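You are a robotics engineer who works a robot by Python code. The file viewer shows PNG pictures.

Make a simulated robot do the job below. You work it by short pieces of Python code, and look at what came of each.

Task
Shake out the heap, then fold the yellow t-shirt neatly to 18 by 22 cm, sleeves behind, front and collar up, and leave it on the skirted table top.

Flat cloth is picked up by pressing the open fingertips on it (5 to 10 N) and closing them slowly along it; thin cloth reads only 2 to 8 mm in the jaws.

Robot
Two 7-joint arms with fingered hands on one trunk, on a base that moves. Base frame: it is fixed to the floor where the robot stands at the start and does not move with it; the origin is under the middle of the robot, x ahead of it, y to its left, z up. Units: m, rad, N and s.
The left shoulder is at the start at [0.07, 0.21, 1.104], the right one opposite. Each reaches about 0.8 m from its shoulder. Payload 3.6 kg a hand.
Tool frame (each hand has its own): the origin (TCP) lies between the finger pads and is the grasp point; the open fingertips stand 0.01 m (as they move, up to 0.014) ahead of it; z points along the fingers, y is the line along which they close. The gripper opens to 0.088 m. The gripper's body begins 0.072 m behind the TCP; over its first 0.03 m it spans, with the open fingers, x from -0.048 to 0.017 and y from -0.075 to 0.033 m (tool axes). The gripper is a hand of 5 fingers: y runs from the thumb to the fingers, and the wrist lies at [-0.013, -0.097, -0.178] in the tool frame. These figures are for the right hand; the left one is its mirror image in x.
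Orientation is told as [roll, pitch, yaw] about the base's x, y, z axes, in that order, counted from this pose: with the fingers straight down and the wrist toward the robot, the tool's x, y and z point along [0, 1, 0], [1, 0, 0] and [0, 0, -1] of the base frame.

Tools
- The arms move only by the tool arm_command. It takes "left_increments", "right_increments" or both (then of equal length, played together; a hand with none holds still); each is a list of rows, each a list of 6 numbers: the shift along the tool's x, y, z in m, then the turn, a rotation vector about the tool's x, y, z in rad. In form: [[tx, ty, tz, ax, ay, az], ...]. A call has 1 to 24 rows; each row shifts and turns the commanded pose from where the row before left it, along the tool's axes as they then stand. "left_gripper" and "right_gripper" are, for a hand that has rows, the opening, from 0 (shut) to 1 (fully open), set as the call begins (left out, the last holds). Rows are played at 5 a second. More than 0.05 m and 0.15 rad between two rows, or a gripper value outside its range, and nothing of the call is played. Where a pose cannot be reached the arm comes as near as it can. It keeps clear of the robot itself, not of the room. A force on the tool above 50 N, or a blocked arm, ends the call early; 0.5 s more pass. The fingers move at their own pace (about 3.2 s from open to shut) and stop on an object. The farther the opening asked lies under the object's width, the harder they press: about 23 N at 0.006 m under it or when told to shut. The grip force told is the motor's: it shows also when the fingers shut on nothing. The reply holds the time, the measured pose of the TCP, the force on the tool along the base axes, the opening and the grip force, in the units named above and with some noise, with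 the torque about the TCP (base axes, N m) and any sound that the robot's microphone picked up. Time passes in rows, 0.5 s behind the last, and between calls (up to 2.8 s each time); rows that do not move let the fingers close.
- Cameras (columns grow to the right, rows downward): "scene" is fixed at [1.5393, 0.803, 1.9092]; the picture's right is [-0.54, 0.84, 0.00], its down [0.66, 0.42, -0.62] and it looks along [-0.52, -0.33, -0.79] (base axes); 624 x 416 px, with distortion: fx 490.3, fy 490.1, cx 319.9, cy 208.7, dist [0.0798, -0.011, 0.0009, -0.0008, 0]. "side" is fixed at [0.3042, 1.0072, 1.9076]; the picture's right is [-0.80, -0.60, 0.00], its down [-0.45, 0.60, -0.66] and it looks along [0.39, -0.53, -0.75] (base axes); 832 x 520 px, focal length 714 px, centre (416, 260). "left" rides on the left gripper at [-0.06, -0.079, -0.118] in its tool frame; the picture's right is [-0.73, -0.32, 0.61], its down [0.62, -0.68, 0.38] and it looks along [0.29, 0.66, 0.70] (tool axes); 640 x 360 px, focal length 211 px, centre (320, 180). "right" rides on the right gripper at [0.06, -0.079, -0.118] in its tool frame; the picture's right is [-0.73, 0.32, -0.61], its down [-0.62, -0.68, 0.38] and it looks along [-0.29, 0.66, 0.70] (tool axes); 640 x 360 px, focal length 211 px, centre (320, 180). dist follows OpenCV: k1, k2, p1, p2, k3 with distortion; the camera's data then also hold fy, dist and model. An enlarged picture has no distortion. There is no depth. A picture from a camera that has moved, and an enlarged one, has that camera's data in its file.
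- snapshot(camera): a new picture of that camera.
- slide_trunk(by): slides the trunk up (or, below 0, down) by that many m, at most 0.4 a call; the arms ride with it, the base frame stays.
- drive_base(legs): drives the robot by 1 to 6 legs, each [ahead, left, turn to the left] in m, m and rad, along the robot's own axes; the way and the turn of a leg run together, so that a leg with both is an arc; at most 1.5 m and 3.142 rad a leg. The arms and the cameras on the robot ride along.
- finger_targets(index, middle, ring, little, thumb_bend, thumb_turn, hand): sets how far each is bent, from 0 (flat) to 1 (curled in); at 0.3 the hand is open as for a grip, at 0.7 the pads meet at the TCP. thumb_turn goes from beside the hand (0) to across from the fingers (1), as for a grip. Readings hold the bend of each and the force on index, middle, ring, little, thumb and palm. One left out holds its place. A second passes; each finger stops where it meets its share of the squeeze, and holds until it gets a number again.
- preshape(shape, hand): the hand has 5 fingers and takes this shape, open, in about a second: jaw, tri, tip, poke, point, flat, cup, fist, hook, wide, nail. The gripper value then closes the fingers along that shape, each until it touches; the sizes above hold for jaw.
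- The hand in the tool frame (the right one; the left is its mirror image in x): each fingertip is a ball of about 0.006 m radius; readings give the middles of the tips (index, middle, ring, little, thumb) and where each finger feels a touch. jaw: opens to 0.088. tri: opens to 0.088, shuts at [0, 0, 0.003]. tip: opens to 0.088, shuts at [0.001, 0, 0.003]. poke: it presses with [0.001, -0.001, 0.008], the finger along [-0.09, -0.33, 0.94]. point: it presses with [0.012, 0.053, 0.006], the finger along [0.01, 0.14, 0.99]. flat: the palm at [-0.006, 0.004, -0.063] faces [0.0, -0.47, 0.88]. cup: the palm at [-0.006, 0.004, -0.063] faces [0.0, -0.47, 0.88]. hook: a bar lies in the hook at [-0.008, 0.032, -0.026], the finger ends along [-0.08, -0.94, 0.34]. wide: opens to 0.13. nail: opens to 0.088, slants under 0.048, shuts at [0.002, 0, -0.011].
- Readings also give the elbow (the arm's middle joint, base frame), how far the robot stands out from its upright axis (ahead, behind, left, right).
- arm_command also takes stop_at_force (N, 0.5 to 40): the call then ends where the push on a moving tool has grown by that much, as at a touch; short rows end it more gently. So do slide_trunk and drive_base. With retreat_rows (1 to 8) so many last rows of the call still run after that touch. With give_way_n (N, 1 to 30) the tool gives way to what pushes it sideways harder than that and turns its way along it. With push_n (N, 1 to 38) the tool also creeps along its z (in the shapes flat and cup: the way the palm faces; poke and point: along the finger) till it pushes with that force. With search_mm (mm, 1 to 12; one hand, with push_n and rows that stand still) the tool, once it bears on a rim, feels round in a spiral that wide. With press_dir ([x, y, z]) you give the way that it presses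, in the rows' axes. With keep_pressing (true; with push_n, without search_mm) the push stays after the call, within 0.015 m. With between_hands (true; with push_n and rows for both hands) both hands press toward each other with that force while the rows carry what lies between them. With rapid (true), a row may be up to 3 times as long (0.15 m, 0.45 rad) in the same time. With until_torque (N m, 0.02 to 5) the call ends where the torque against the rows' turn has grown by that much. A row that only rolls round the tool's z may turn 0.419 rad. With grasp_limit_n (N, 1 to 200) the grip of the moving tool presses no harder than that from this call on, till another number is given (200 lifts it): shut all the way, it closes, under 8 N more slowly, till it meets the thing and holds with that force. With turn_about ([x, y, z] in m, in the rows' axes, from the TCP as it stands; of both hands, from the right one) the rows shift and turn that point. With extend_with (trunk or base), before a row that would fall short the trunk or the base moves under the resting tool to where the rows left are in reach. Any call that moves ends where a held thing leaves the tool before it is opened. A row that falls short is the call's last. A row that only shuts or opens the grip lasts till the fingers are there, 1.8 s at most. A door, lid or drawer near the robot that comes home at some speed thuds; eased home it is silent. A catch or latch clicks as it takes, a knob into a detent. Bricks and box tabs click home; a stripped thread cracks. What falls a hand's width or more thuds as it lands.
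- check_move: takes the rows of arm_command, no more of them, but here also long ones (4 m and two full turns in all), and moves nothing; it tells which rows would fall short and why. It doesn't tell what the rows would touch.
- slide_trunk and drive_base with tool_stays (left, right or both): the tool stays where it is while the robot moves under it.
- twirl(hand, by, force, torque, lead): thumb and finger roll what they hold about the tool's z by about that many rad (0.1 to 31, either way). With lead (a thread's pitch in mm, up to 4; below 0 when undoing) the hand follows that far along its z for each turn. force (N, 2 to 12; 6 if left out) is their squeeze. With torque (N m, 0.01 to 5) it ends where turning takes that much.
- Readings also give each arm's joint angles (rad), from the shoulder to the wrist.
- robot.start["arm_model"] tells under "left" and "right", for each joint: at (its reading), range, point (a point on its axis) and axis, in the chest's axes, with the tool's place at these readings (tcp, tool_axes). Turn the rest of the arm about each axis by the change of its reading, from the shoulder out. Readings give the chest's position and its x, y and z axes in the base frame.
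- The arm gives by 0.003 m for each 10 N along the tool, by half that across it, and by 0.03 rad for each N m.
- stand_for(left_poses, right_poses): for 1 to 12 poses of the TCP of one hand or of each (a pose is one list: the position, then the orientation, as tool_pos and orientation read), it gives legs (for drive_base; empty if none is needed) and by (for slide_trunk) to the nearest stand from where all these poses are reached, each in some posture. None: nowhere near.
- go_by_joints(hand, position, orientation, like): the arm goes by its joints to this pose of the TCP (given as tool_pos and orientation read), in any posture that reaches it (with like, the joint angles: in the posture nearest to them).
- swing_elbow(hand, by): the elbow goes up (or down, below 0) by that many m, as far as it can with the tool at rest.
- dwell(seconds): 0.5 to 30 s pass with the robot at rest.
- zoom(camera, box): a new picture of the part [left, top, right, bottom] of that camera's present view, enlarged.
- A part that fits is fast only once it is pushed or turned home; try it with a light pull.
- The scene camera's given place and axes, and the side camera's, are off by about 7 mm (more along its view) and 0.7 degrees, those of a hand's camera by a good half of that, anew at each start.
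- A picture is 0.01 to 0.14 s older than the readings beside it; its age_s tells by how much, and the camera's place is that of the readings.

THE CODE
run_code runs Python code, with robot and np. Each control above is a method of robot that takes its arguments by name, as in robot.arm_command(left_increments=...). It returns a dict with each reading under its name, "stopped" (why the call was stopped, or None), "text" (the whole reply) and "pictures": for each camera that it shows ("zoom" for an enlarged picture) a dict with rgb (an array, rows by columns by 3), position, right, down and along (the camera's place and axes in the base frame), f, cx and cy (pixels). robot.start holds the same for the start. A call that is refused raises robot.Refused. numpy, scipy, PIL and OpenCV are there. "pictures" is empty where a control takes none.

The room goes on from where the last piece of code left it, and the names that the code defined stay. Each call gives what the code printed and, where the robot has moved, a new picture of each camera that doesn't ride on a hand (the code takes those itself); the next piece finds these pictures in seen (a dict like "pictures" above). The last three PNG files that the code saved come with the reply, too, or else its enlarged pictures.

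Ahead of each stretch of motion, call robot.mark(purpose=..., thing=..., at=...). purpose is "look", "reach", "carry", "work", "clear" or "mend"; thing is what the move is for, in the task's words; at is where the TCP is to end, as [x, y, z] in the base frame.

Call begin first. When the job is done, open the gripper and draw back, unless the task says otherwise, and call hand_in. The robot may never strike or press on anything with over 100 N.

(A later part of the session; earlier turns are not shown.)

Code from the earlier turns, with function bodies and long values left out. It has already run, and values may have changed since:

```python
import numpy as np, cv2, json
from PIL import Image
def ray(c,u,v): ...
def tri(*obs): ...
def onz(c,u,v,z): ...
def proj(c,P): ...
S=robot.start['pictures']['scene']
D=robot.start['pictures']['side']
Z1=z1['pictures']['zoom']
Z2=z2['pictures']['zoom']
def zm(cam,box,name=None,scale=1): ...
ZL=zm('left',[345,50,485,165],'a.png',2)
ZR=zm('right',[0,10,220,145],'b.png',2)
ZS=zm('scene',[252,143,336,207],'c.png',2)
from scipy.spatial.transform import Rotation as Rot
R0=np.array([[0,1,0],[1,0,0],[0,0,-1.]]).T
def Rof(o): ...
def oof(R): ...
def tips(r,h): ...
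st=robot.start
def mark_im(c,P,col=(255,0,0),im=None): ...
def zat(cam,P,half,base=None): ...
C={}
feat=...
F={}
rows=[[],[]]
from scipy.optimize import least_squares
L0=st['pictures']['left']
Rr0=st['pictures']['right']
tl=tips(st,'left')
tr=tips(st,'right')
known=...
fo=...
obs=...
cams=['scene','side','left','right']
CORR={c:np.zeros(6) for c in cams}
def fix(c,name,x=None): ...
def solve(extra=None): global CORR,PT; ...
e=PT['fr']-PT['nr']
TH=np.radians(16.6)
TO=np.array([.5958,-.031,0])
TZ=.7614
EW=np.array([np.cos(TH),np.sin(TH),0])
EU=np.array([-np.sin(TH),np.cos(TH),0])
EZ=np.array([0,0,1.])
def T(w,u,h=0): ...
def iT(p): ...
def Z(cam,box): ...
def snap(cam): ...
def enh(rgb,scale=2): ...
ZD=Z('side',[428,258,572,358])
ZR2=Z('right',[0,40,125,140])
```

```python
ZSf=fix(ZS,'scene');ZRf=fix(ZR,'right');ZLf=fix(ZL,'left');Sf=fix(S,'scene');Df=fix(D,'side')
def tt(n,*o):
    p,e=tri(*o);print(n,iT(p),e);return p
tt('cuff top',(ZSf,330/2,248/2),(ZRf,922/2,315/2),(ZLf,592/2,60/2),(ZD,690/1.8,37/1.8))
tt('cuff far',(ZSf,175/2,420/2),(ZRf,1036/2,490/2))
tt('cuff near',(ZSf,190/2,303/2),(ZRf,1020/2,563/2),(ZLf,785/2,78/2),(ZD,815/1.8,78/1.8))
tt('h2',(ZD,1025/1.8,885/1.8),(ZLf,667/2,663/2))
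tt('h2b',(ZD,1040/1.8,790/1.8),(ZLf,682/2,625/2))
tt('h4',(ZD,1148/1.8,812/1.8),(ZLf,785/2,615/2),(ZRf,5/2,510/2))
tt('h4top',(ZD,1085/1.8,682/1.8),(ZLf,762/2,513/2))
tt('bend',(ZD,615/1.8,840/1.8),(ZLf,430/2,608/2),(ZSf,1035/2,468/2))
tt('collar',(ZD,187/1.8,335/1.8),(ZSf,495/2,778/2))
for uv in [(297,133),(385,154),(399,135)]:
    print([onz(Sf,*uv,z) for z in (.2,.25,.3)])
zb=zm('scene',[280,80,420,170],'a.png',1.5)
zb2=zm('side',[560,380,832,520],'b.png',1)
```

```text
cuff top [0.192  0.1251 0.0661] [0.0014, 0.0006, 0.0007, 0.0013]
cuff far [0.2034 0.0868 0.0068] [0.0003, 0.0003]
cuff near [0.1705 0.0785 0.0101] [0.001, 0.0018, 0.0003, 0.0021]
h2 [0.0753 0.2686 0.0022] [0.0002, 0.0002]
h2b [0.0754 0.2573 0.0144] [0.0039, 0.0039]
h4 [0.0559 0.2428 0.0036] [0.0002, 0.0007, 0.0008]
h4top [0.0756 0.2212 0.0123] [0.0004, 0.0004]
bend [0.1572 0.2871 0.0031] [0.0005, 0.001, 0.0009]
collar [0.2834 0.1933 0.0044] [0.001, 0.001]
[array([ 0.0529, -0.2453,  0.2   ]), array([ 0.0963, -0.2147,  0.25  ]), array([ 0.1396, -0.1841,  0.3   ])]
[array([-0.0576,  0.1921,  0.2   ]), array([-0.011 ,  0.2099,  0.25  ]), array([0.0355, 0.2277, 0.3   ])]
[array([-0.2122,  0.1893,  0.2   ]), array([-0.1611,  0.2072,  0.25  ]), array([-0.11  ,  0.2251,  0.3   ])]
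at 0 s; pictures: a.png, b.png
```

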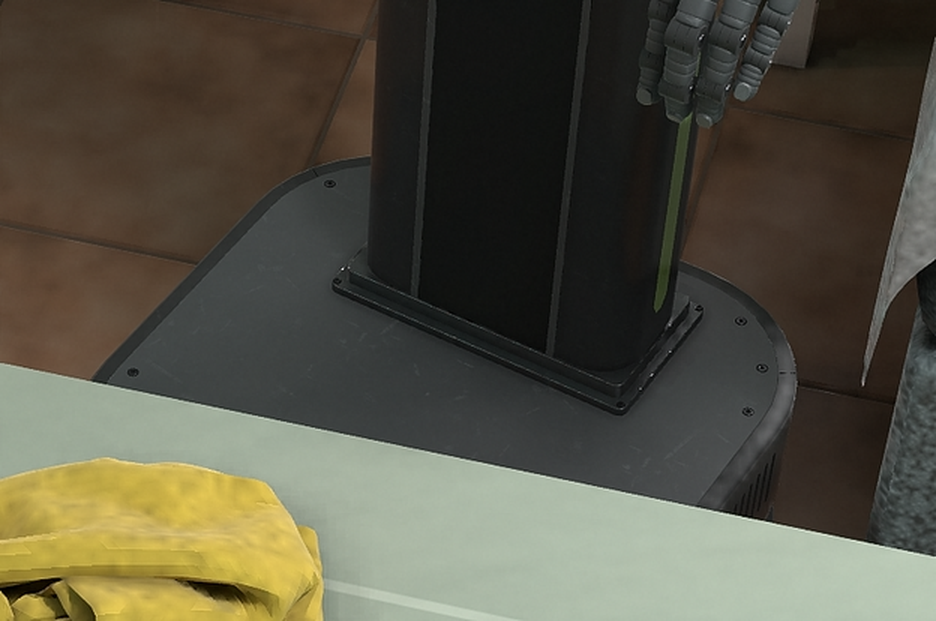

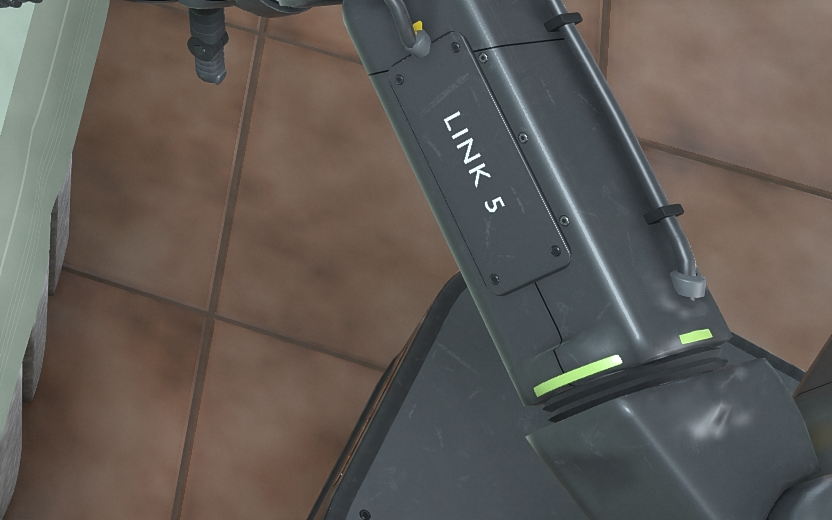

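```python
zb2f=fix(zb2,'side');zbf=fix(zb,'scene')
for uv in [(430,310),(335,490)]:
    print([onz(zb2f,*uv,z) for z in (.2,.25,.3)])
for uv in [(270,195),(100,375),(780,420),(730,490)]:
    print([onz(zbf,*uv,z) for z in (.2,.25,.3)])
print('skirt',[iT(onz(zb2f,*uv,z)) for uv in [(68,250),(40,370),(20,480)] for z in (0.0,.05)])
print('sofa',[iT(onz(Sf,*uv,z)) for uv in [(411,158),(420,118),(430,70)] for z in (0.2,.4,.6)])
AM=st['arm_model']
def fk(h,q):
    m=AM[h];R=np.array(m['tool_axes']).T.copy();p=np.array(m['tcp'],float)
    for i in range(6,-1,-1):
        a=np.array(m['axis'][i]);a=a/np.linalg.norm(a);c=np.array(m['point'][i])
        Q=Rot.from_rotvec(a*(q[i]-m['at'][i])).as_matrix();p=c+Q@(p-c);R=Q@R
    return p,R
print(fk('right',st['right_joint angles']))
for h in AM:
    P=np.array(AM[h]['point']);print(np.linalg.norm(P[3]-P[1]),np.linalg.norm(P[5]-P[3]),np.linalg.norm(P[6]-P[5]),np.linalg.norm(np.array(AM[h]['tcp'])-P[5]))
import inspect
print([a for a in dir(robot) if not a.startswith('_')])
```

```text
[array([ 0.2199, -0.1218,  0.2   ]), array([ 0.2224, -0.089 ,  0.25  ]), array([ 0.2249, -0.0562,  0.3   ])]
[array([0.2212, 0.0724, 0.2   ]), array([0.2236, 0.0995, 0.25  ]), array([0.2261, 0.1267, 0.3   ])]
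[array([-0.1316, -0.1021,  0.2   ]), array([-0.0828, -0.0757,  0.25  ]), array([-0.0341, -0.0493,  0.3   ])]
[array([ 0.2086, -0.1095,  0.2   ]), array([ 0.2474, -0.0829,  0.25  ]), array([ 0.2861, -0.0563,  0.3   ])]
[array([-0.1264,  0.525 ,  0.2   ]), array([-0.0778,  0.5331,  0.25  ]), array([-0.0292,  0.5411,  0.3   ])]
[array([-0.0082,  0.5196,  0.2   ]), array([0.0369, 0.5278, 0.25  ]), array([0.082, 0.536, 0.3  ])]
skirt [array([-0.0997, -0.0472, -0.7614]), array([-0.0967, -0.0179, -0.7114]), array([-0.0994,  0.083 , -0.7614]), array([-0.0964,  0.1089, -0.7114]), array([-0.104 ,  0.1921, -0.7614]), array([-0.1008,  0.2152, -0.7114])]
sofa [array([-0.5711,  0.5251, -0.5614]), array([-0.3712,  0.5256, -0.3614]), array([-0.1714,  0.5259, -0.1614]), array([-0.8652,  0.5232, -0.5614]), array([-0.6309,  0.5238, -0.3614]), array([-0.3965,  0.5243, -0.1614]), array([-1.2761,  0.5156, -0.5614]), array([-0.9936,  0.517 , -0.3614]), array([-0.711 ,  0.5184, -0.1614])]
(array([ 0.55246908, -0.10188017, -0.08539377]), array([[-4.53132069e-03,  1.00000013e+00,  2.58752486e-03],
       [ 9.99999297e-01,  4.53385010e-03, -4.97979390e-05],
       [-4.86227374e-05,  2.58385562e-03, -1.00000147e+00]]))
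0.30807099831045437 0.29263501157585364 0.05496107713646086 0.2029496982013031
0.30812651622345 0.29259769308728323 0.055021541236137686 0.20289714142885304
['Refused', 'start']
at 0 s; pictures: none, as the robot has not moved
```

```python
last=dict(st)
def upd(r,show=True):
    global last
    last={**last,**{k:v for k,v in r.items() if k!='pictures'}}
    if show:
        print('t',r.get('t'),'stopped',r.get('stopped'))
        for h in ('left','right'):
            print(' ',h,iT(np.array(last[h+'_tool_pos'])),'ori',np.round(np.degrees(np.array(last[h+'_orientation']))-[0,0,16.6],1),'F',last[h+'_force'],'w',last[h+'_width'],'g',last[h+'_grip_force'],'ff',last[h+'_finger forces'])
        for l in r['text'].split('\n'):
            if not l.startswith(('left_','right_','t:','chest','stands','trunk travel','robot x')): print('  >',l)
    return r
def HR(yaw=0,tilt=0,roll=0):
    return Rot.from_euler('ZYX',[TH+np.radians(yaw),-np.radians(tilt),np.radians(roll)]).as_matrix()@R0
def cur(h): return np.array(last[h+'_tool_pos'],float),Rof(last[h+'_orientation'])
from scipy.spatial.transform import Slerp
from scipy.interpolate import PchipInterpolator
def incs(h,poses,start=None):
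    p,R=start or cur(h);o=[]
    for q,Q in poses:
        o.append([float(x) for x in np.r_[R.T@(q-p),Rot.from_matrix(R.T@Q).as_rotvec()]]);p,R=q,Q
    return o
def plan(W,v=.04,a=.12,n=None,ease=.5):
    # W: {hand:[(p,R),...]} same number of waypoints
    W={h:[cur(h)]+list(w) for h,w in W.items()}
    m=len(next(iter(W.values())))
    seg=np.array([max(max(np.linalg.norm(w[i+1][0]-w[i][0])/v,Rot.from_matrix(w[i][1].T@w[i+1][1]).magnitude()/a) for w in W.values()) for i in range(m-1)])+1e-3
    s=np.r_[0,np.cumsum(seg)];N=n or max(2,int(np.ceil(s[-1]*1.15)))
    while True:
        x=np.arange(1,N+1)/N;x=(1-ease)*x+ease*(3*x*x-2*x**3);t=np.clip(x*s[-1],0,s[-1])
        out={}
        for h,w in W.items():
            P=PchipInterpolator(s,np.array([k[0] for k in w]))(t)
            Q=Slerp(s,Rot.from_matrix([k[1] for k in w]))(t).as_matrix()
            out[h]=incs(h,list(zip(P,Q)))
        A=np.vstack(list(out.values()))
        if np.linalg.norm(A[:,:3],axis=1).max()<.049 and np.linalg.norm(A[:,3:],axis=1).max()<.147: return out
        N+=1
def chk(rows):
    N=len(next(iter(rows.values())))
    if N>24:
        # merge pairs of rows
        k=int(np.ceil(N/24));rr={}
        for h,r in rows.items():
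            p=np.zeros(3);R=np.eye(3);ps=[]
            for i,x in enumerate(r):
                p=p+R@x[:3];R=R@Rot.from_rotvec(x[3:]).as_matrix()
                if (i+1)%k==0 or i==N-1: ps.append((p,R))
            rr[h]=incs(h,ps,(np.zeros(3),np.eye(3)))
        rows=rr
    r=robot.check_move(**{h+'_increments':x for h,x in rows.items()});print(N,'rows:',r['text']);return r
def play(rows,grip=None,**kw):
    N=len(next(iter(rows.values())));k=int(np.ceil(N/24));m=int(np.ceil(N/k))
    for i in range(0,N,m):
        a={h+'_increments':x[i:i+m] for h,x in rows.items()}
        if grip and i==0: a.update({h+'_gripper':g for h,g in grip.items()})
        r=upd(robot.arm_command(**a,**kw),show=(i+m>=N))
        if r['stopped']:
            print('STOP',r['stopped']);break
    return r
def base_to(w,u,yaw):
    x,y,th=last['robot x, y, heading'];d=T(w,u)[:2]-[x,y];dt=TH+np.radians(yaw)-th
    return d,th,dt
def leg(d,th,dt):
    # arc leg: body-frame velocity held while turning
    c,s=np.cos(th),np.sin(th);b=np.array([c*d[0]+s*d[1],-s*d[0]+c*d[1]])
    if abs(dt)>1e-4:
        V=np.array([[np.sin(dt),-(1-np.cos(dt))],[1-np.cos(dt),np.sin(dt)]])/dt;b=np.linalg.solve(V,b)
    return [float(b[0]),float(b[1]),float(dt)]
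def where():
    x,y,th=last['robot x, y, heading'];print('base',iT(np.array([x,y,0]))[:2],round(np.degrees(th-TH),1),'chest z',last['chest position'][2],last['trunk travel left (down, up)'])
lg=leg(*base_to(-.37,.20,0));print(lg)
robot.mark(purpose='reach',thing='yellow t-shirt',at=list(map(float,T(.187,.10,.25))))
r=upd(robot.drive_base(legs=[lg]));where()
print(r['pictures'].keys())
```

```text
[0.19006246119201314, 0.02723325994966545, 0.2847246558310587]
t 2.4 stopped None
  left [0.0739 0.5516 0.25  ] ori [ 0.1  0.2 -0.4] F [0.3, 0.0, -0.2] w 0.0877 g 0.1 ff [0.0, 0.0, 0.1, 0.2, 0.1, 0.0]
  right [0.1851 0.0968 0.2545] ori [-0.1  0.1  0. ] F [0.4, 0.2, 0.5] w 0.0877 g 0.0 ff [0.1, 0.0, 0.1, 0.0, 0.0, 0.0]
base [-0.3724  0.2021] -0.3 chest z 1.1036 [-0.64, 0.3]
dict_keys([])
at 2 s; pictures: scene, side
```

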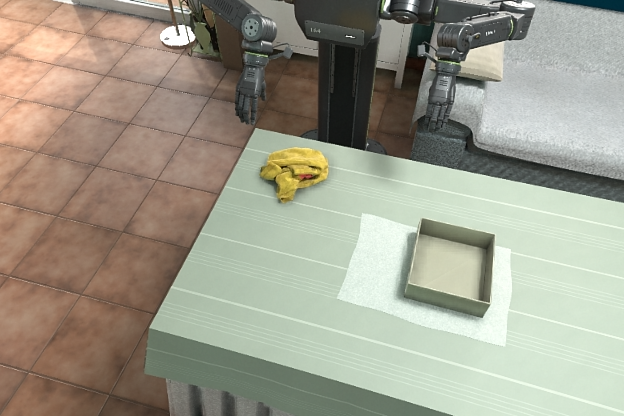

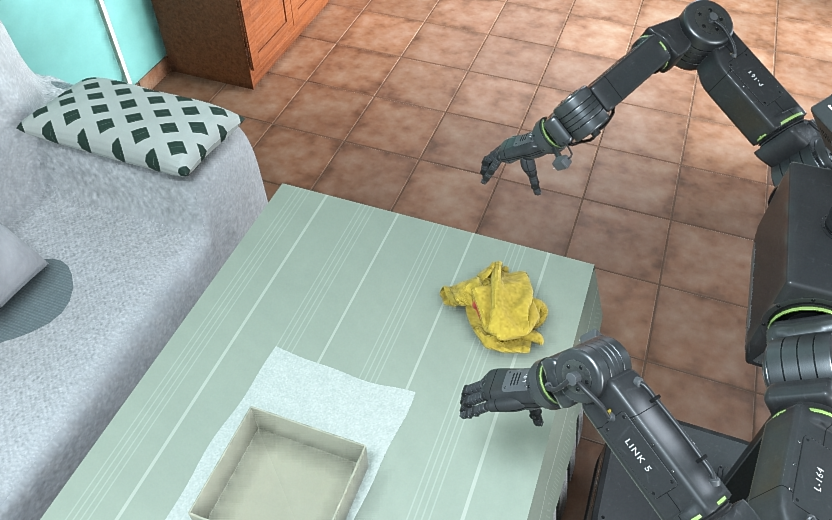

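```python
rows=plan({'left':[(T(.085,.33,.17),HR(4)),(T(.092,.268,.085),HR(5))],'right':[(T(.187,.088,.17),HR(0)),(T(.187,.085,.10),HR(0))]})
r=chk(rows)
if 'short' not in r['text'] or 'no row' in r['text'].lower():
    robot.mark(purpose='reach',thing='yellow t-shirt',at=list(map(float,T(.092,.268,.085))))
    play(rows,{'left':.65,'right':.75})
    cl=snap('left');cr=snap('right')
    Image.fromarray(cl['rgb']).resize((1280,720),Image.LANCZOS).save('a.png');Image.fromarray(cr['rgb']).resize((1280,720),Image.LANCZOS).save('b.png')
```

```text
10 rows: every row is in reach
left fingertips at the last pose, as now bent (base frame): [[0.655, 0.265, 0.845], [0.65, 0.278, 0.844], [0.645, 0.291, 0.847], [0.639, 0.303, 0.863], [0.561, 0.233, 0.846]]
right fingertips at the last pose, as now bent (base frame): [[0.796, 0.122, 0.86], [0.801, 0.109, 0.859], [0.805, 0.095, 0.862], [0.807, 0.082, 0.878], [0.703, 0.089, 0.861]]
t 5.7 stopped None
  left [0.0918 0.2674 0.0855] ori [0.  0.  5.1] F [0.1, 0.1, 0.2] w 0.0576 g 0.0 ff [0.0, 0.1, 0.0, 0.0, 0.0, 0.2]
  right [0.1864 0.0845 0.0999] ori [0.  0.1 0. ] F [0.8, 0.5, 0.1] w 0.0651 g 0.1 ff [0.0, 0.0, 0.0, 0.0, 0.0, 0.0]
  > left joints allow a turn about the tool's z of: [1.047, -1.222]
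  > right joints allow a turn about the tool's z of: [1.571, -0.698]
at 6 s; pictures: scene, side, a.png, b.png
```

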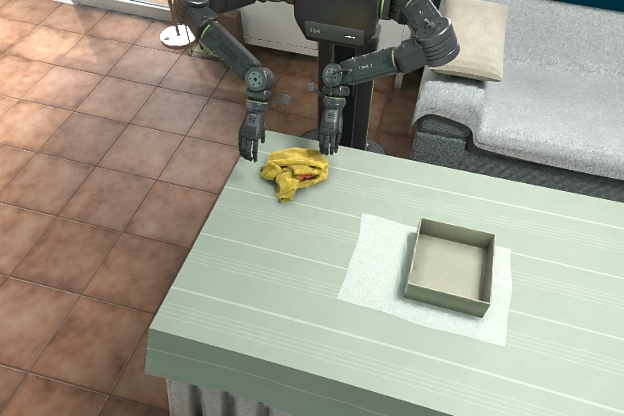

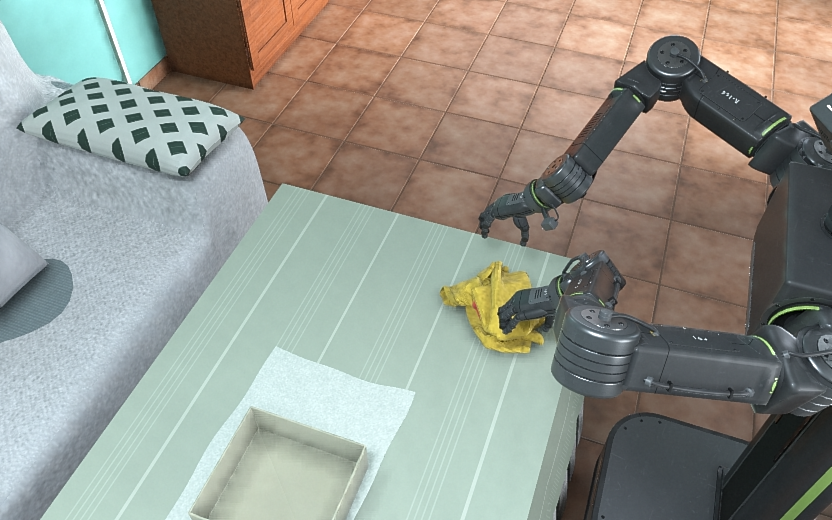

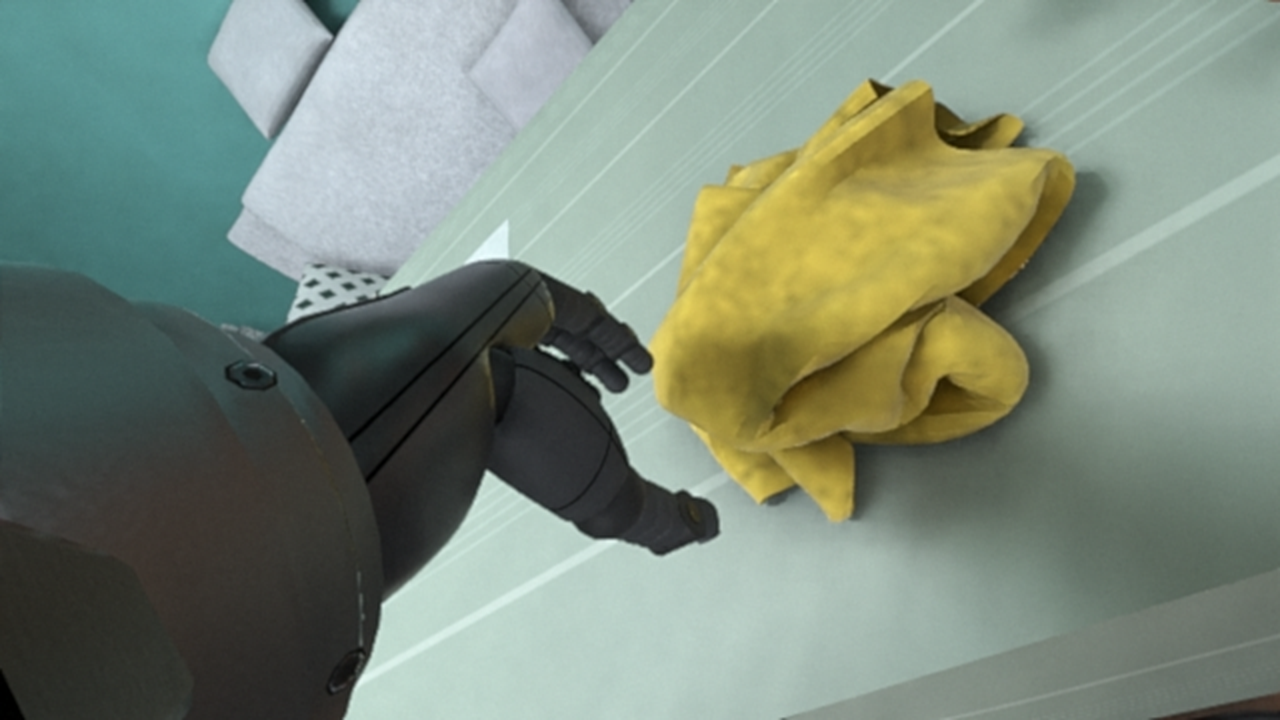

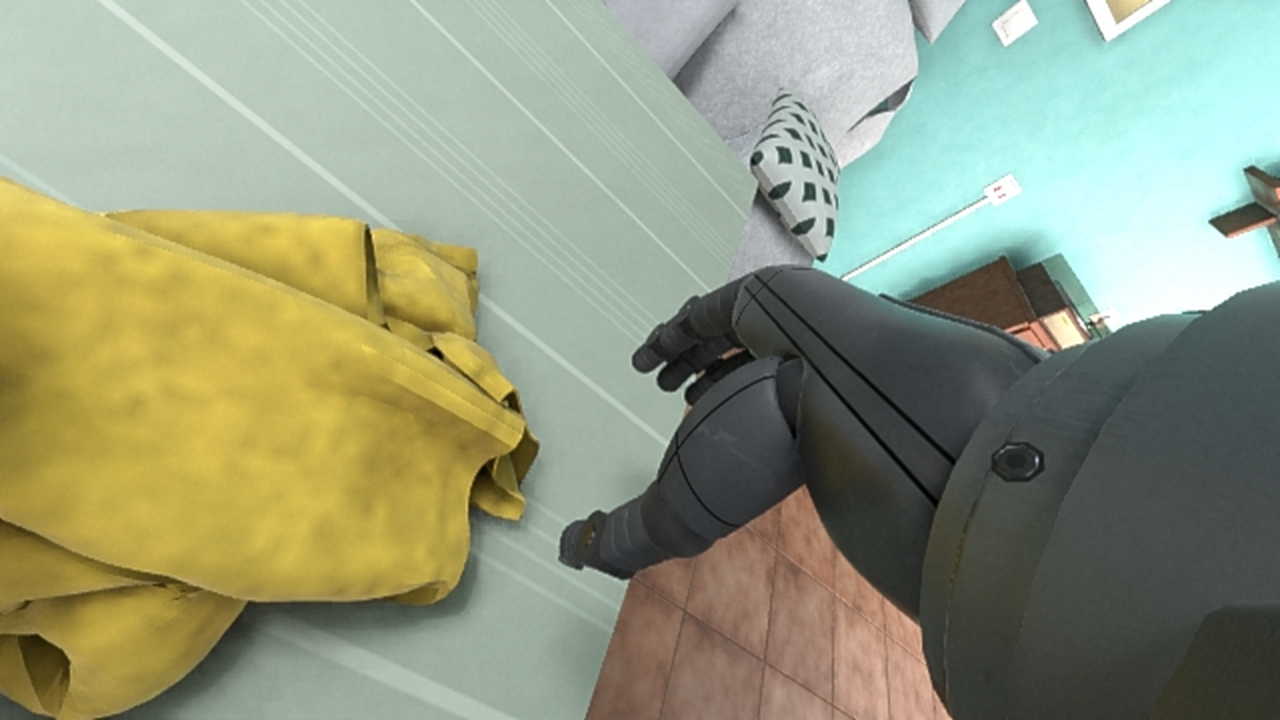

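```python
a=Z('left',[330,190,490,280]);b=Z('right',[170,150,330,290])
enh(a['rgb']).save('a.png');enh(b['rgb']).save('b.png')
tt('h2',(cl,761/2,503/2),(ZLf,667/2,663/2),(ZD,1025/1.8,885/1.8))
tt('cuff near',(cr,521/2,518/2),(cl,1018/2,117/2),(ZSf,190/2,303/2))
tt('flap low',(cr,440/2,600/2),(cl,1068/2,165/2))
tt('flap left',(cl,740/2,448/2),(ZLf,590/2,565/2))
tt('flap left2',(ZD,770/1.8,772/1.8),(ZLf,455/2,580/2))
```

```text
h2 [0.0764 0.2682 0.0017] [0.0019, 0.0009, 0.001]
cuff near [0.1715 0.0792 0.0136] [0.001, 0.001, 0.001]
flap low [0.1254 0.0974 0.0322] [0.0003, 0.0003]
flap left [0.0989 0.259  0.0269] [0.0019, 0.0019]
flap left2 [0.1287 0.284  0.0378] [0.0004, 0.0004]
at 6 s; pictures: a.png, b.png
```

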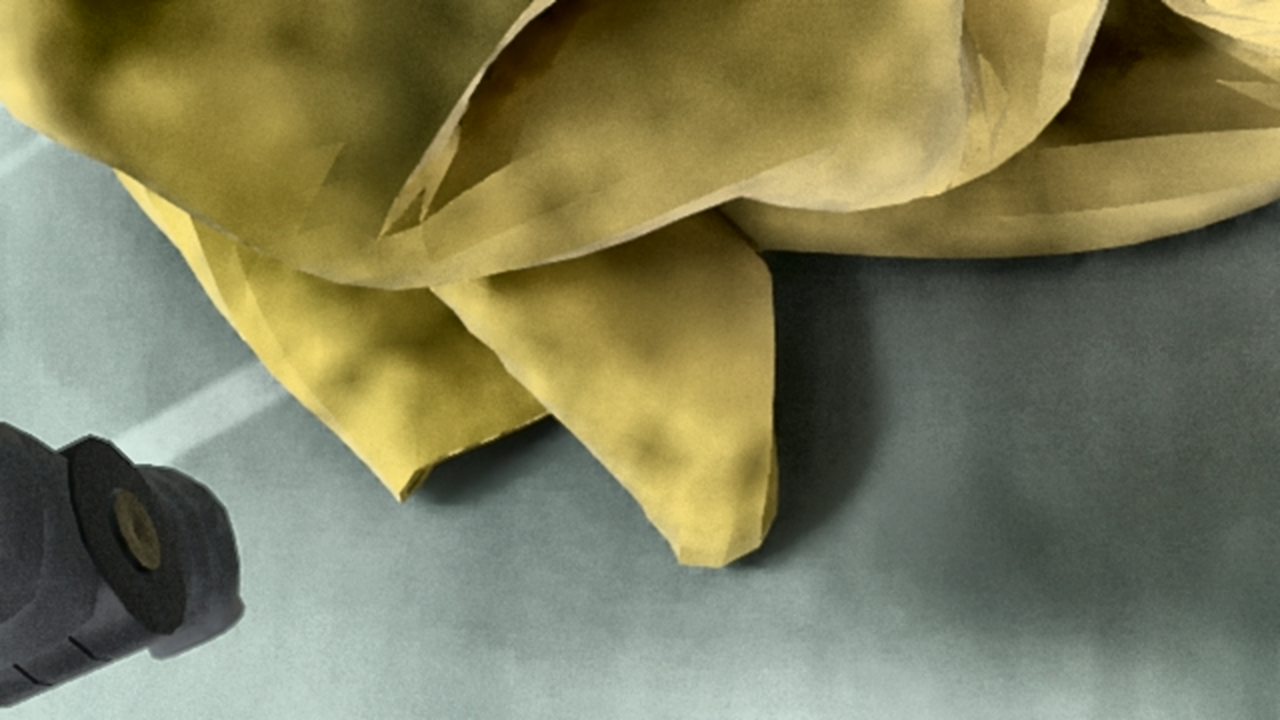

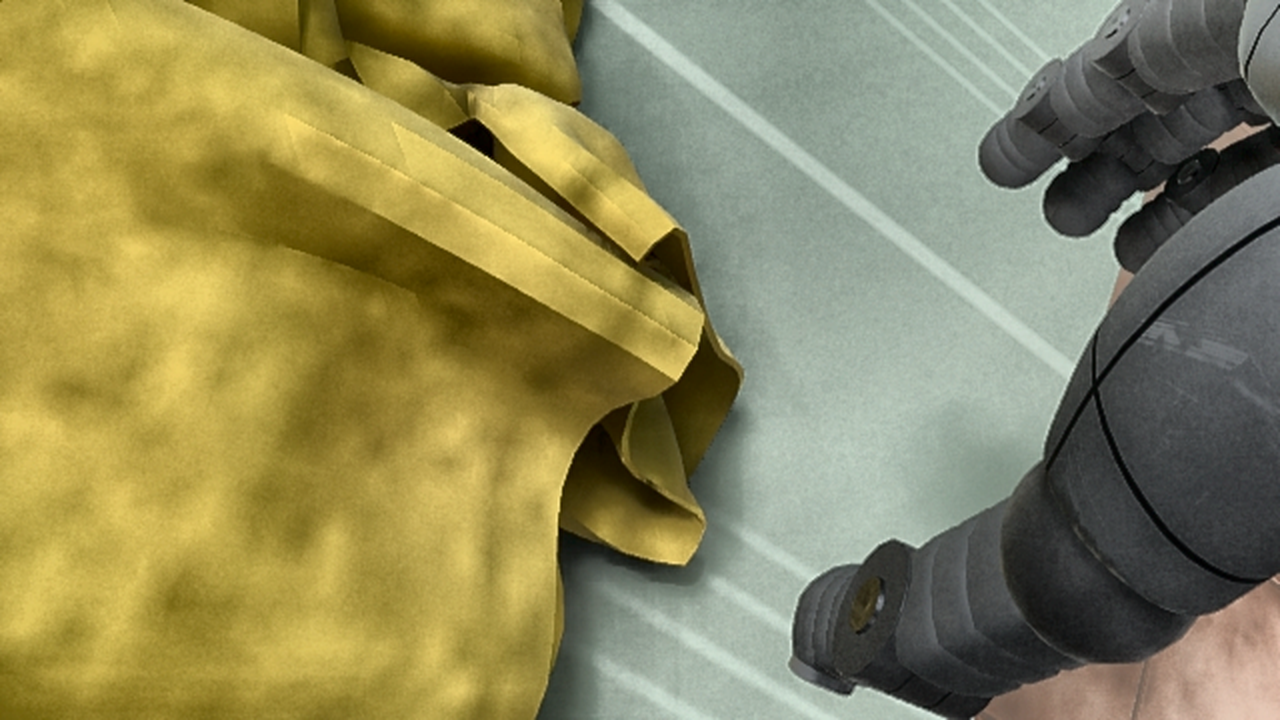

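```python
robot.mark(purpose='reach',thing='yellow t-shirt',at=list(map(float,T(.081,.266,.012))))
rows=plan({'left':[(T(.062,.268,.045),HR(13)),(T(.081,.266,.018),HR(15))],'right':[(T(.187,.080,.05),HR(0,0,6)),(T(.187,.093,.019),HR(0,0,6))]},v=.014)
play(rows,{'left':.45,'right':.68})
still=lambda n:[[0.]*6]*n
r=upd(robot.arm_command(left_increments=still(5),right_increments=still(5),push_n=5))
print(iT(tips(last,'left')),iT(tips(last,'right')))
def hands(sc=2):
    global cl,cr
    cl=snap('left');cr=snap('right')
    Image.fromarray(cl['rgb']).resize((640*sc,360*sc),Image.LANCZOS).save('a.png');Image.fromarray(cr['rgb']).resize((640*sc,360*sc),Image.LANCZOS).save('b.png')
hands()
```

```text
t 7.6 stopped None
  left [0.0807 0.2668 0.018 ] ori [ 0.1  0.2 14.9] F [0.1, -0.3, 0.2] w 0.0397 g 0.2 ff [0.1, 0.0, 0.0, 0.0, 0.0, 0.0]
  right [0.1869 0.0928 0.0191] ori [ 5.9 -0.1 -0.1] F [0.6, -0.5, 0.8] w 0.0605 g 0.0 ff [0.0, 0.0, 0.1, 0.0, 0.0, 0.1]
  > left joints allow a turn about the tool's z of: [1.222, -1.222]
  > right joints allow a turn about the tool's z of: [1.92, -0.698]
t 9.3 stopped None
  left [0.0805 0.2665 0.0105] ori [ 0.1  0.2 14.9] F [0.3, -0.5, 0.7] w 0.0397 g 0.1 ff [0.0, 0.0, 0.0, 0.0, 0.0, 0.1]
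  right [0.1873 0.0932 0.013 ] ori [ 5.9 -0.1 -0.1] F [0.3, 0.3, 0.6] w 0.0605 g 0.1 ff [0.0, 0.0, 0.0, 0.0, 0.1, 0.1]
  > left joints allow a turn about the tool's z of: [1.396, -1.222]
  > right joints allow a turn about the tool's z of: [1.92, -0.698]
[[0.1068 0.268  0.0075]
 [0.1032 0.2819 0.0069]
 [0.1014 0.2945 0.0105]
 [0.0978 0.3081 0.0209]
 [0.0558 0.26   0.0082]] [[0.2225 0.0987 0.01  ]
 [0.2235 0.084  0.0086]
 [0.2234 0.0697 0.0102]
 [0.2252 0.0572 0.021 ]
 [0.1517 0.0933 0.0096]]
at 9 s; pictures: scene, side, a.png, b.png
```

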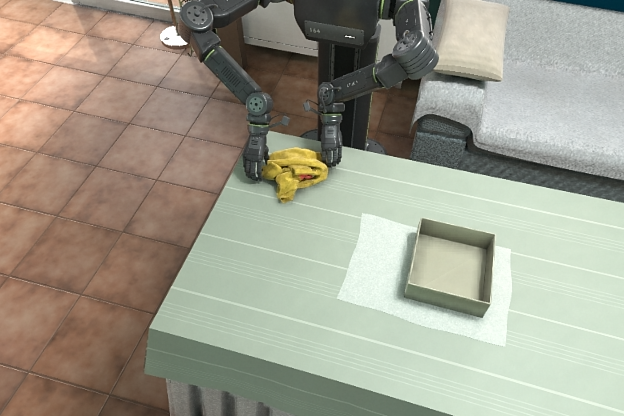

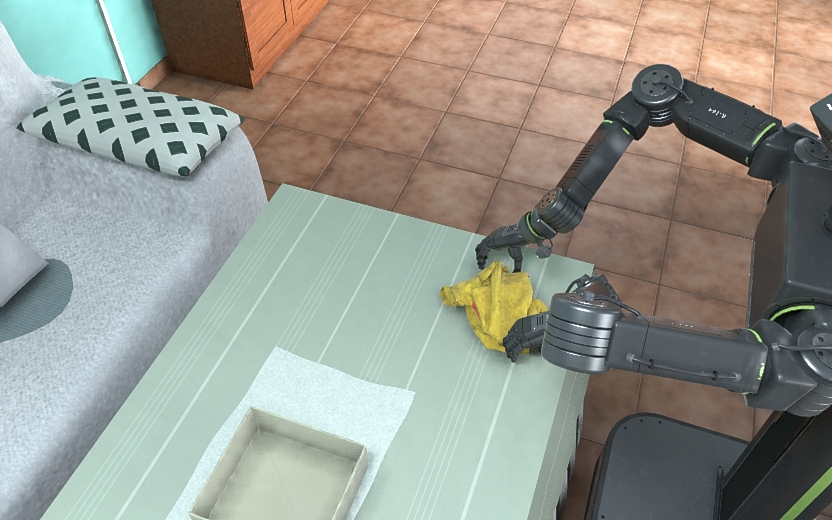

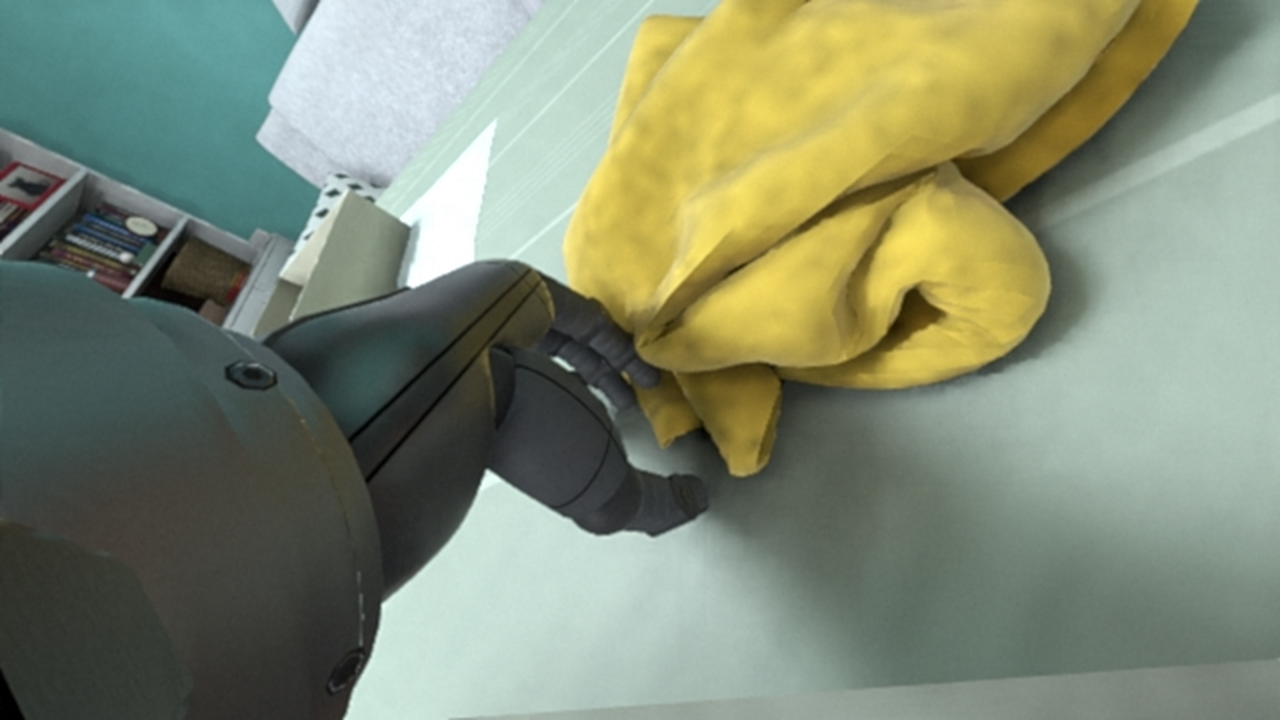

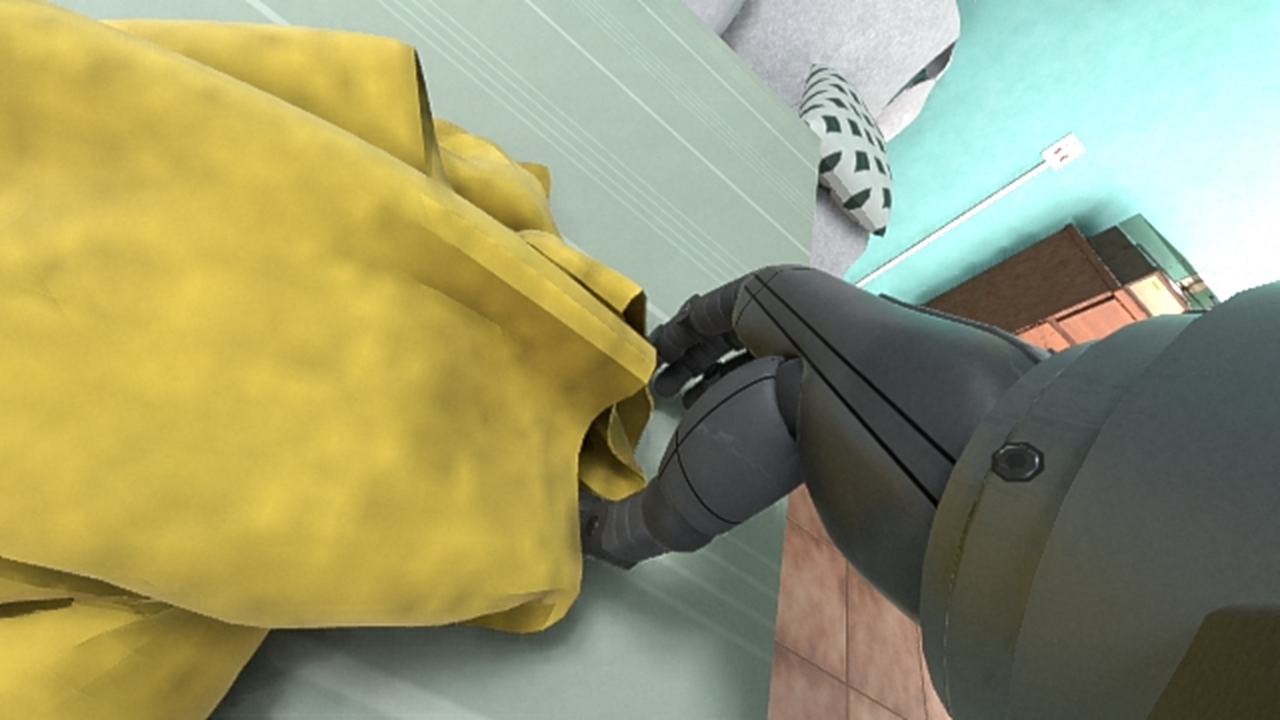

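```python
r=upd(robot.arm_command(left_increments=still(7),right_increments=[[.002,0,0,0,0,0]]*2+still(5),push_n=5))
print(iT(tips(last,'left')),iT(tips(last,'right')))
if min(last['left_force'][2],last['right_force'][2])>2:
    r=upd(robot.arm_command(left_increments=still(13),right_increments=still(13),push_n=5,left_gripper=0,right_gripper=0))
    print(iT(tips(last,'left')),iT(tips(last,'right')))
hands()
```

```text
t 10.9 stopped None
  left [0.0807 0.2664 0.0079] ori [-0.1 -0.3 14.9] F [0.7, -0.3, 4.0] w 0.0397 g 0.1 ff [0.0, 0.0, 0.0, 0.0, 0.0, 0.0]
  right [0.1872 0.0982 0.0071] ori [ 5.8 -0.4 -0.1] F [1.3, -0.8, 5.8] w 0.0602 g 0.0 ff [0.1, 5.0, 0.0, 0.1, 0.0, 0.0]
  > left joints allow a turn about the tool's z of: [1.396, -1.222]
  > right joints allow a turn about the tool's z of: [1.92, -0.698]
[[0.107  0.2679 0.0051]
 [0.103  0.2815 0.0049]
 [0.1015 0.2944 0.0081]
 [0.0979 0.3079 0.0184]
 [0.056  0.2599 0.0054]] [[0.2224 0.1038 0.0043]
 [0.2234 0.0891 0.0029]
 [0.2232 0.0747 0.0046]
 [0.225  0.0623 0.0154]
 [0.1516 0.0983 0.0035]]
t 17.5 stopped None
  left [0.0807 0.2664 0.007 ] ori [-0.1 -0.1 14.9] F [1.1, -0.4, 4.4] w 0.0 g 23.1 ff [0.0, 0.0, 0.1, 0.0, 0.1, 0.1]
  right [0.1868 0.0982 0.0071] ori [ 5.9 -0.2  0. ] F [0.1, 0.3, 5.1] w 0.0 g 22.7 ff [0.1, 3.0, 0.0, 0.1, 0.0, 0.1]
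  > left joints allow a turn about the tool's z of: [1.396, -1.222]
  > right joints allow a turn about the tool's z of: [1.92, -0.698]
[[0.0815 0.2613 0.0051]
 [0.0727 0.2736 0.0056]
 [0.0731 0.2871 0.006 ]
 [0.0709 0.302  0.0165]
 [0.092  0.2714 0.0092]] [[0.1895 0.1033 0.0043]
 [0.1891 0.0917 0.004 ]
 [0.186  0.0757 0.0039]
 [0.186  0.061  0.0132]
 [0.1771 0.0996 0.0043]]
at 18 s; pictures: scene, side, a.png, b.png
```

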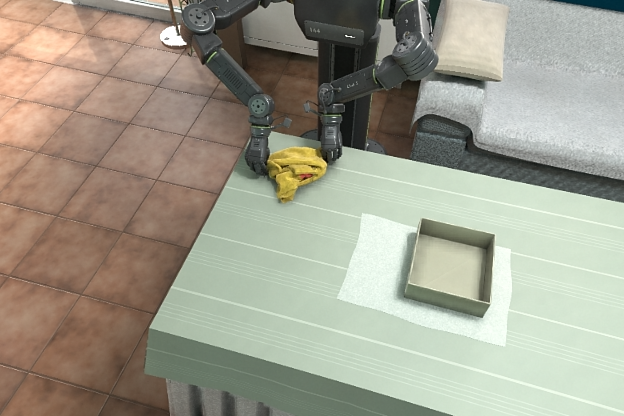

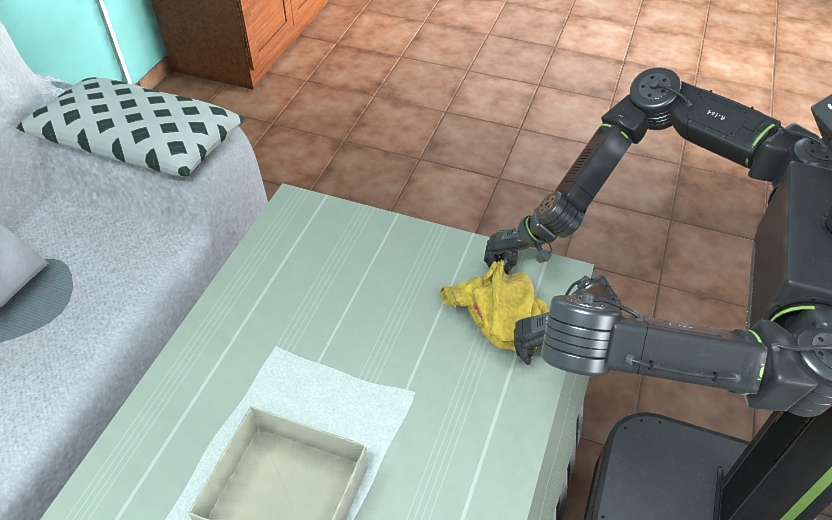

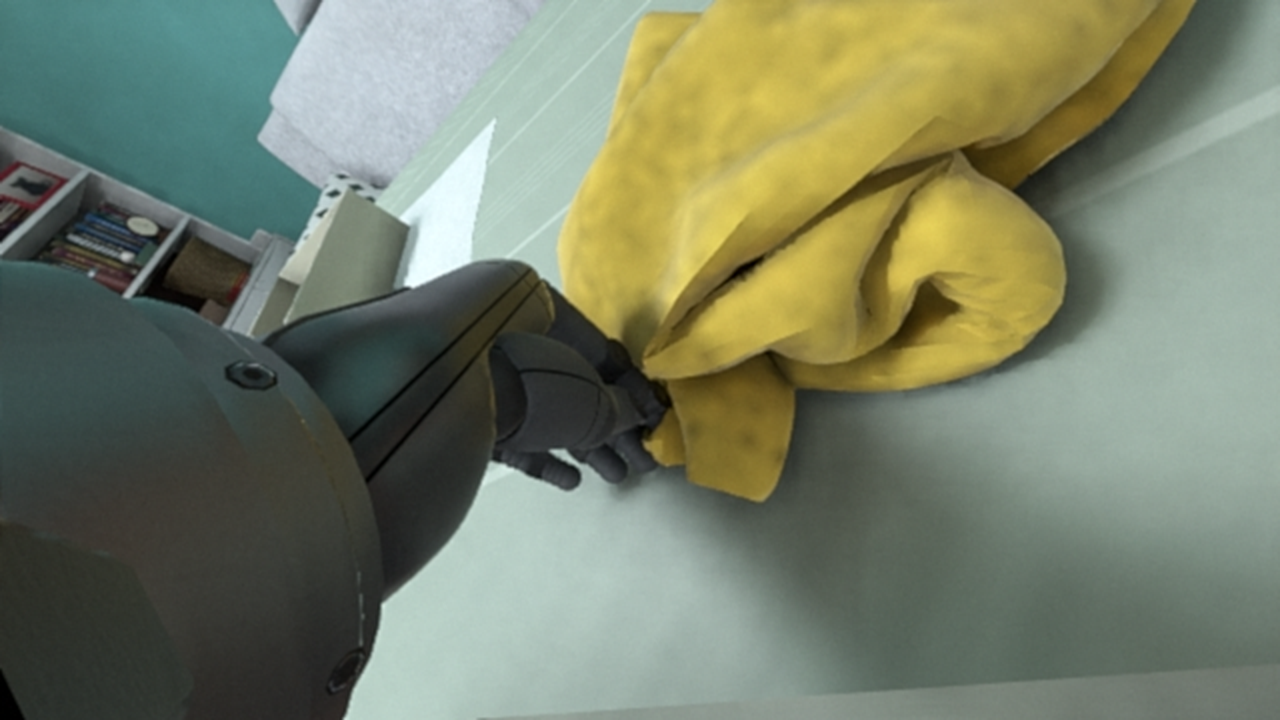

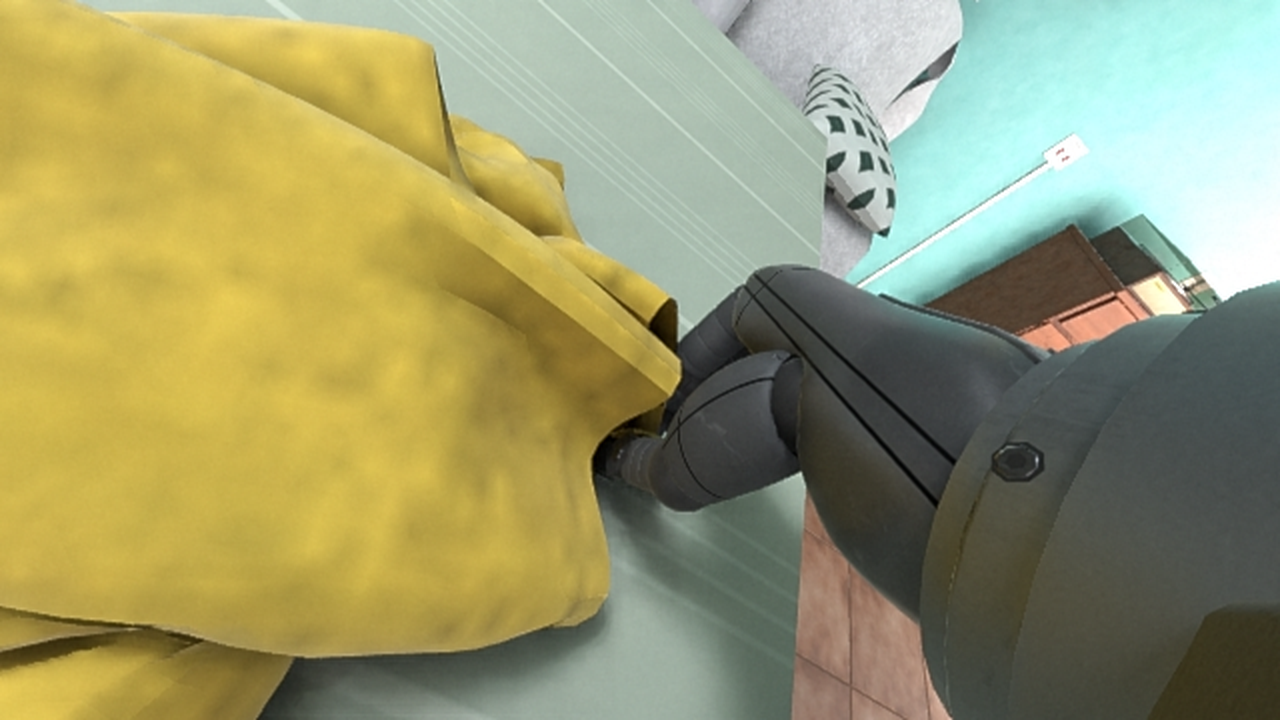

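```python
robot.mark(purpose='work',thing='yellow t-shirt (shake out)',at=list(map(float,T(.18,.08,.14))))
rows=plan({'left':[(T(.078,.275,.04),HR(15)),(T(.10,.30,.13),HR(10,8))],'right':[(T(.187,.088,.04),HR(0,0,5)),(T(.18,.07,.13),HR(0,8,0))]},v=.02)
play(rows)
print(last['left_fingertips'],last['right_fingertips'],last['left_bend'])
hands()
def both(P,half=1,names=('c.png',)):
    global zs,zd
    zs=fix(zat('scene',P,int(90*half),Sf),'scene');zd=fix(zat('side',P,int(140*half),Df),'side')
    a=np.array(Image.fromarray(zs['rgb']));b=zd['rgb']
    H=max(a.shape[0],b.shape[0]);im=np.zeros((H,a.shape[1]+b.shape[1],3),np.uint8);im[:a.shape[0],:a.shape[1]]=a;im[:b.shape[0],a.shape[1]:]=b
    Image.fromarray(im).save(names[0]);print('side picture starts at column',a.shape[1])
both(T(.17,.19,.06))
```

```text
t 19.6 stopped None
  left [0.0997 0.2997 0.1282] ori [ 0.4 -7.7  9.8] F [0.5, 0.0, 0.0] w 0.0 g 23.4 ff [0.0, 0.0, 0.0, 0.0, 0.0, 0.0]
  right [0.1809 0.07   0.1279] ori [ 0.1 -8.  -0.2] F [0.6, 0.2, -0.8] w 0.0 g 10.3 ff [0.1, 0.0, 0.0, 0.0, 0.0, 0.1]
  > left joints allow a turn about the tool's z of: [1.047, -1.571]
  > right joints allow a turn about the tool's z of: [1.745, -0.698]
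[[-0.0051, -0.0005, 0.0019], [0.009, -0.0058, 0.0014], [0.022, -0.002, 0.001], [0.0369, -0.0002, -0.0096], [0.0019, 0.0123, -0.0022]] [[0.003, 0.004, 0.004], [-0.0099, 0.0033, 0.0046], [-0.0227, -0.0009, 0.0009], [-0.0364, -0.0008, -0.0099], [-0.0012, -0.0089, 0.0028]] [0.72, 0.74, 0.72, 0.72, 0.7, 1.0]
side picture starts at column 624
at 20 s; pictures: scene, side, a.png, b.png, c.png
```

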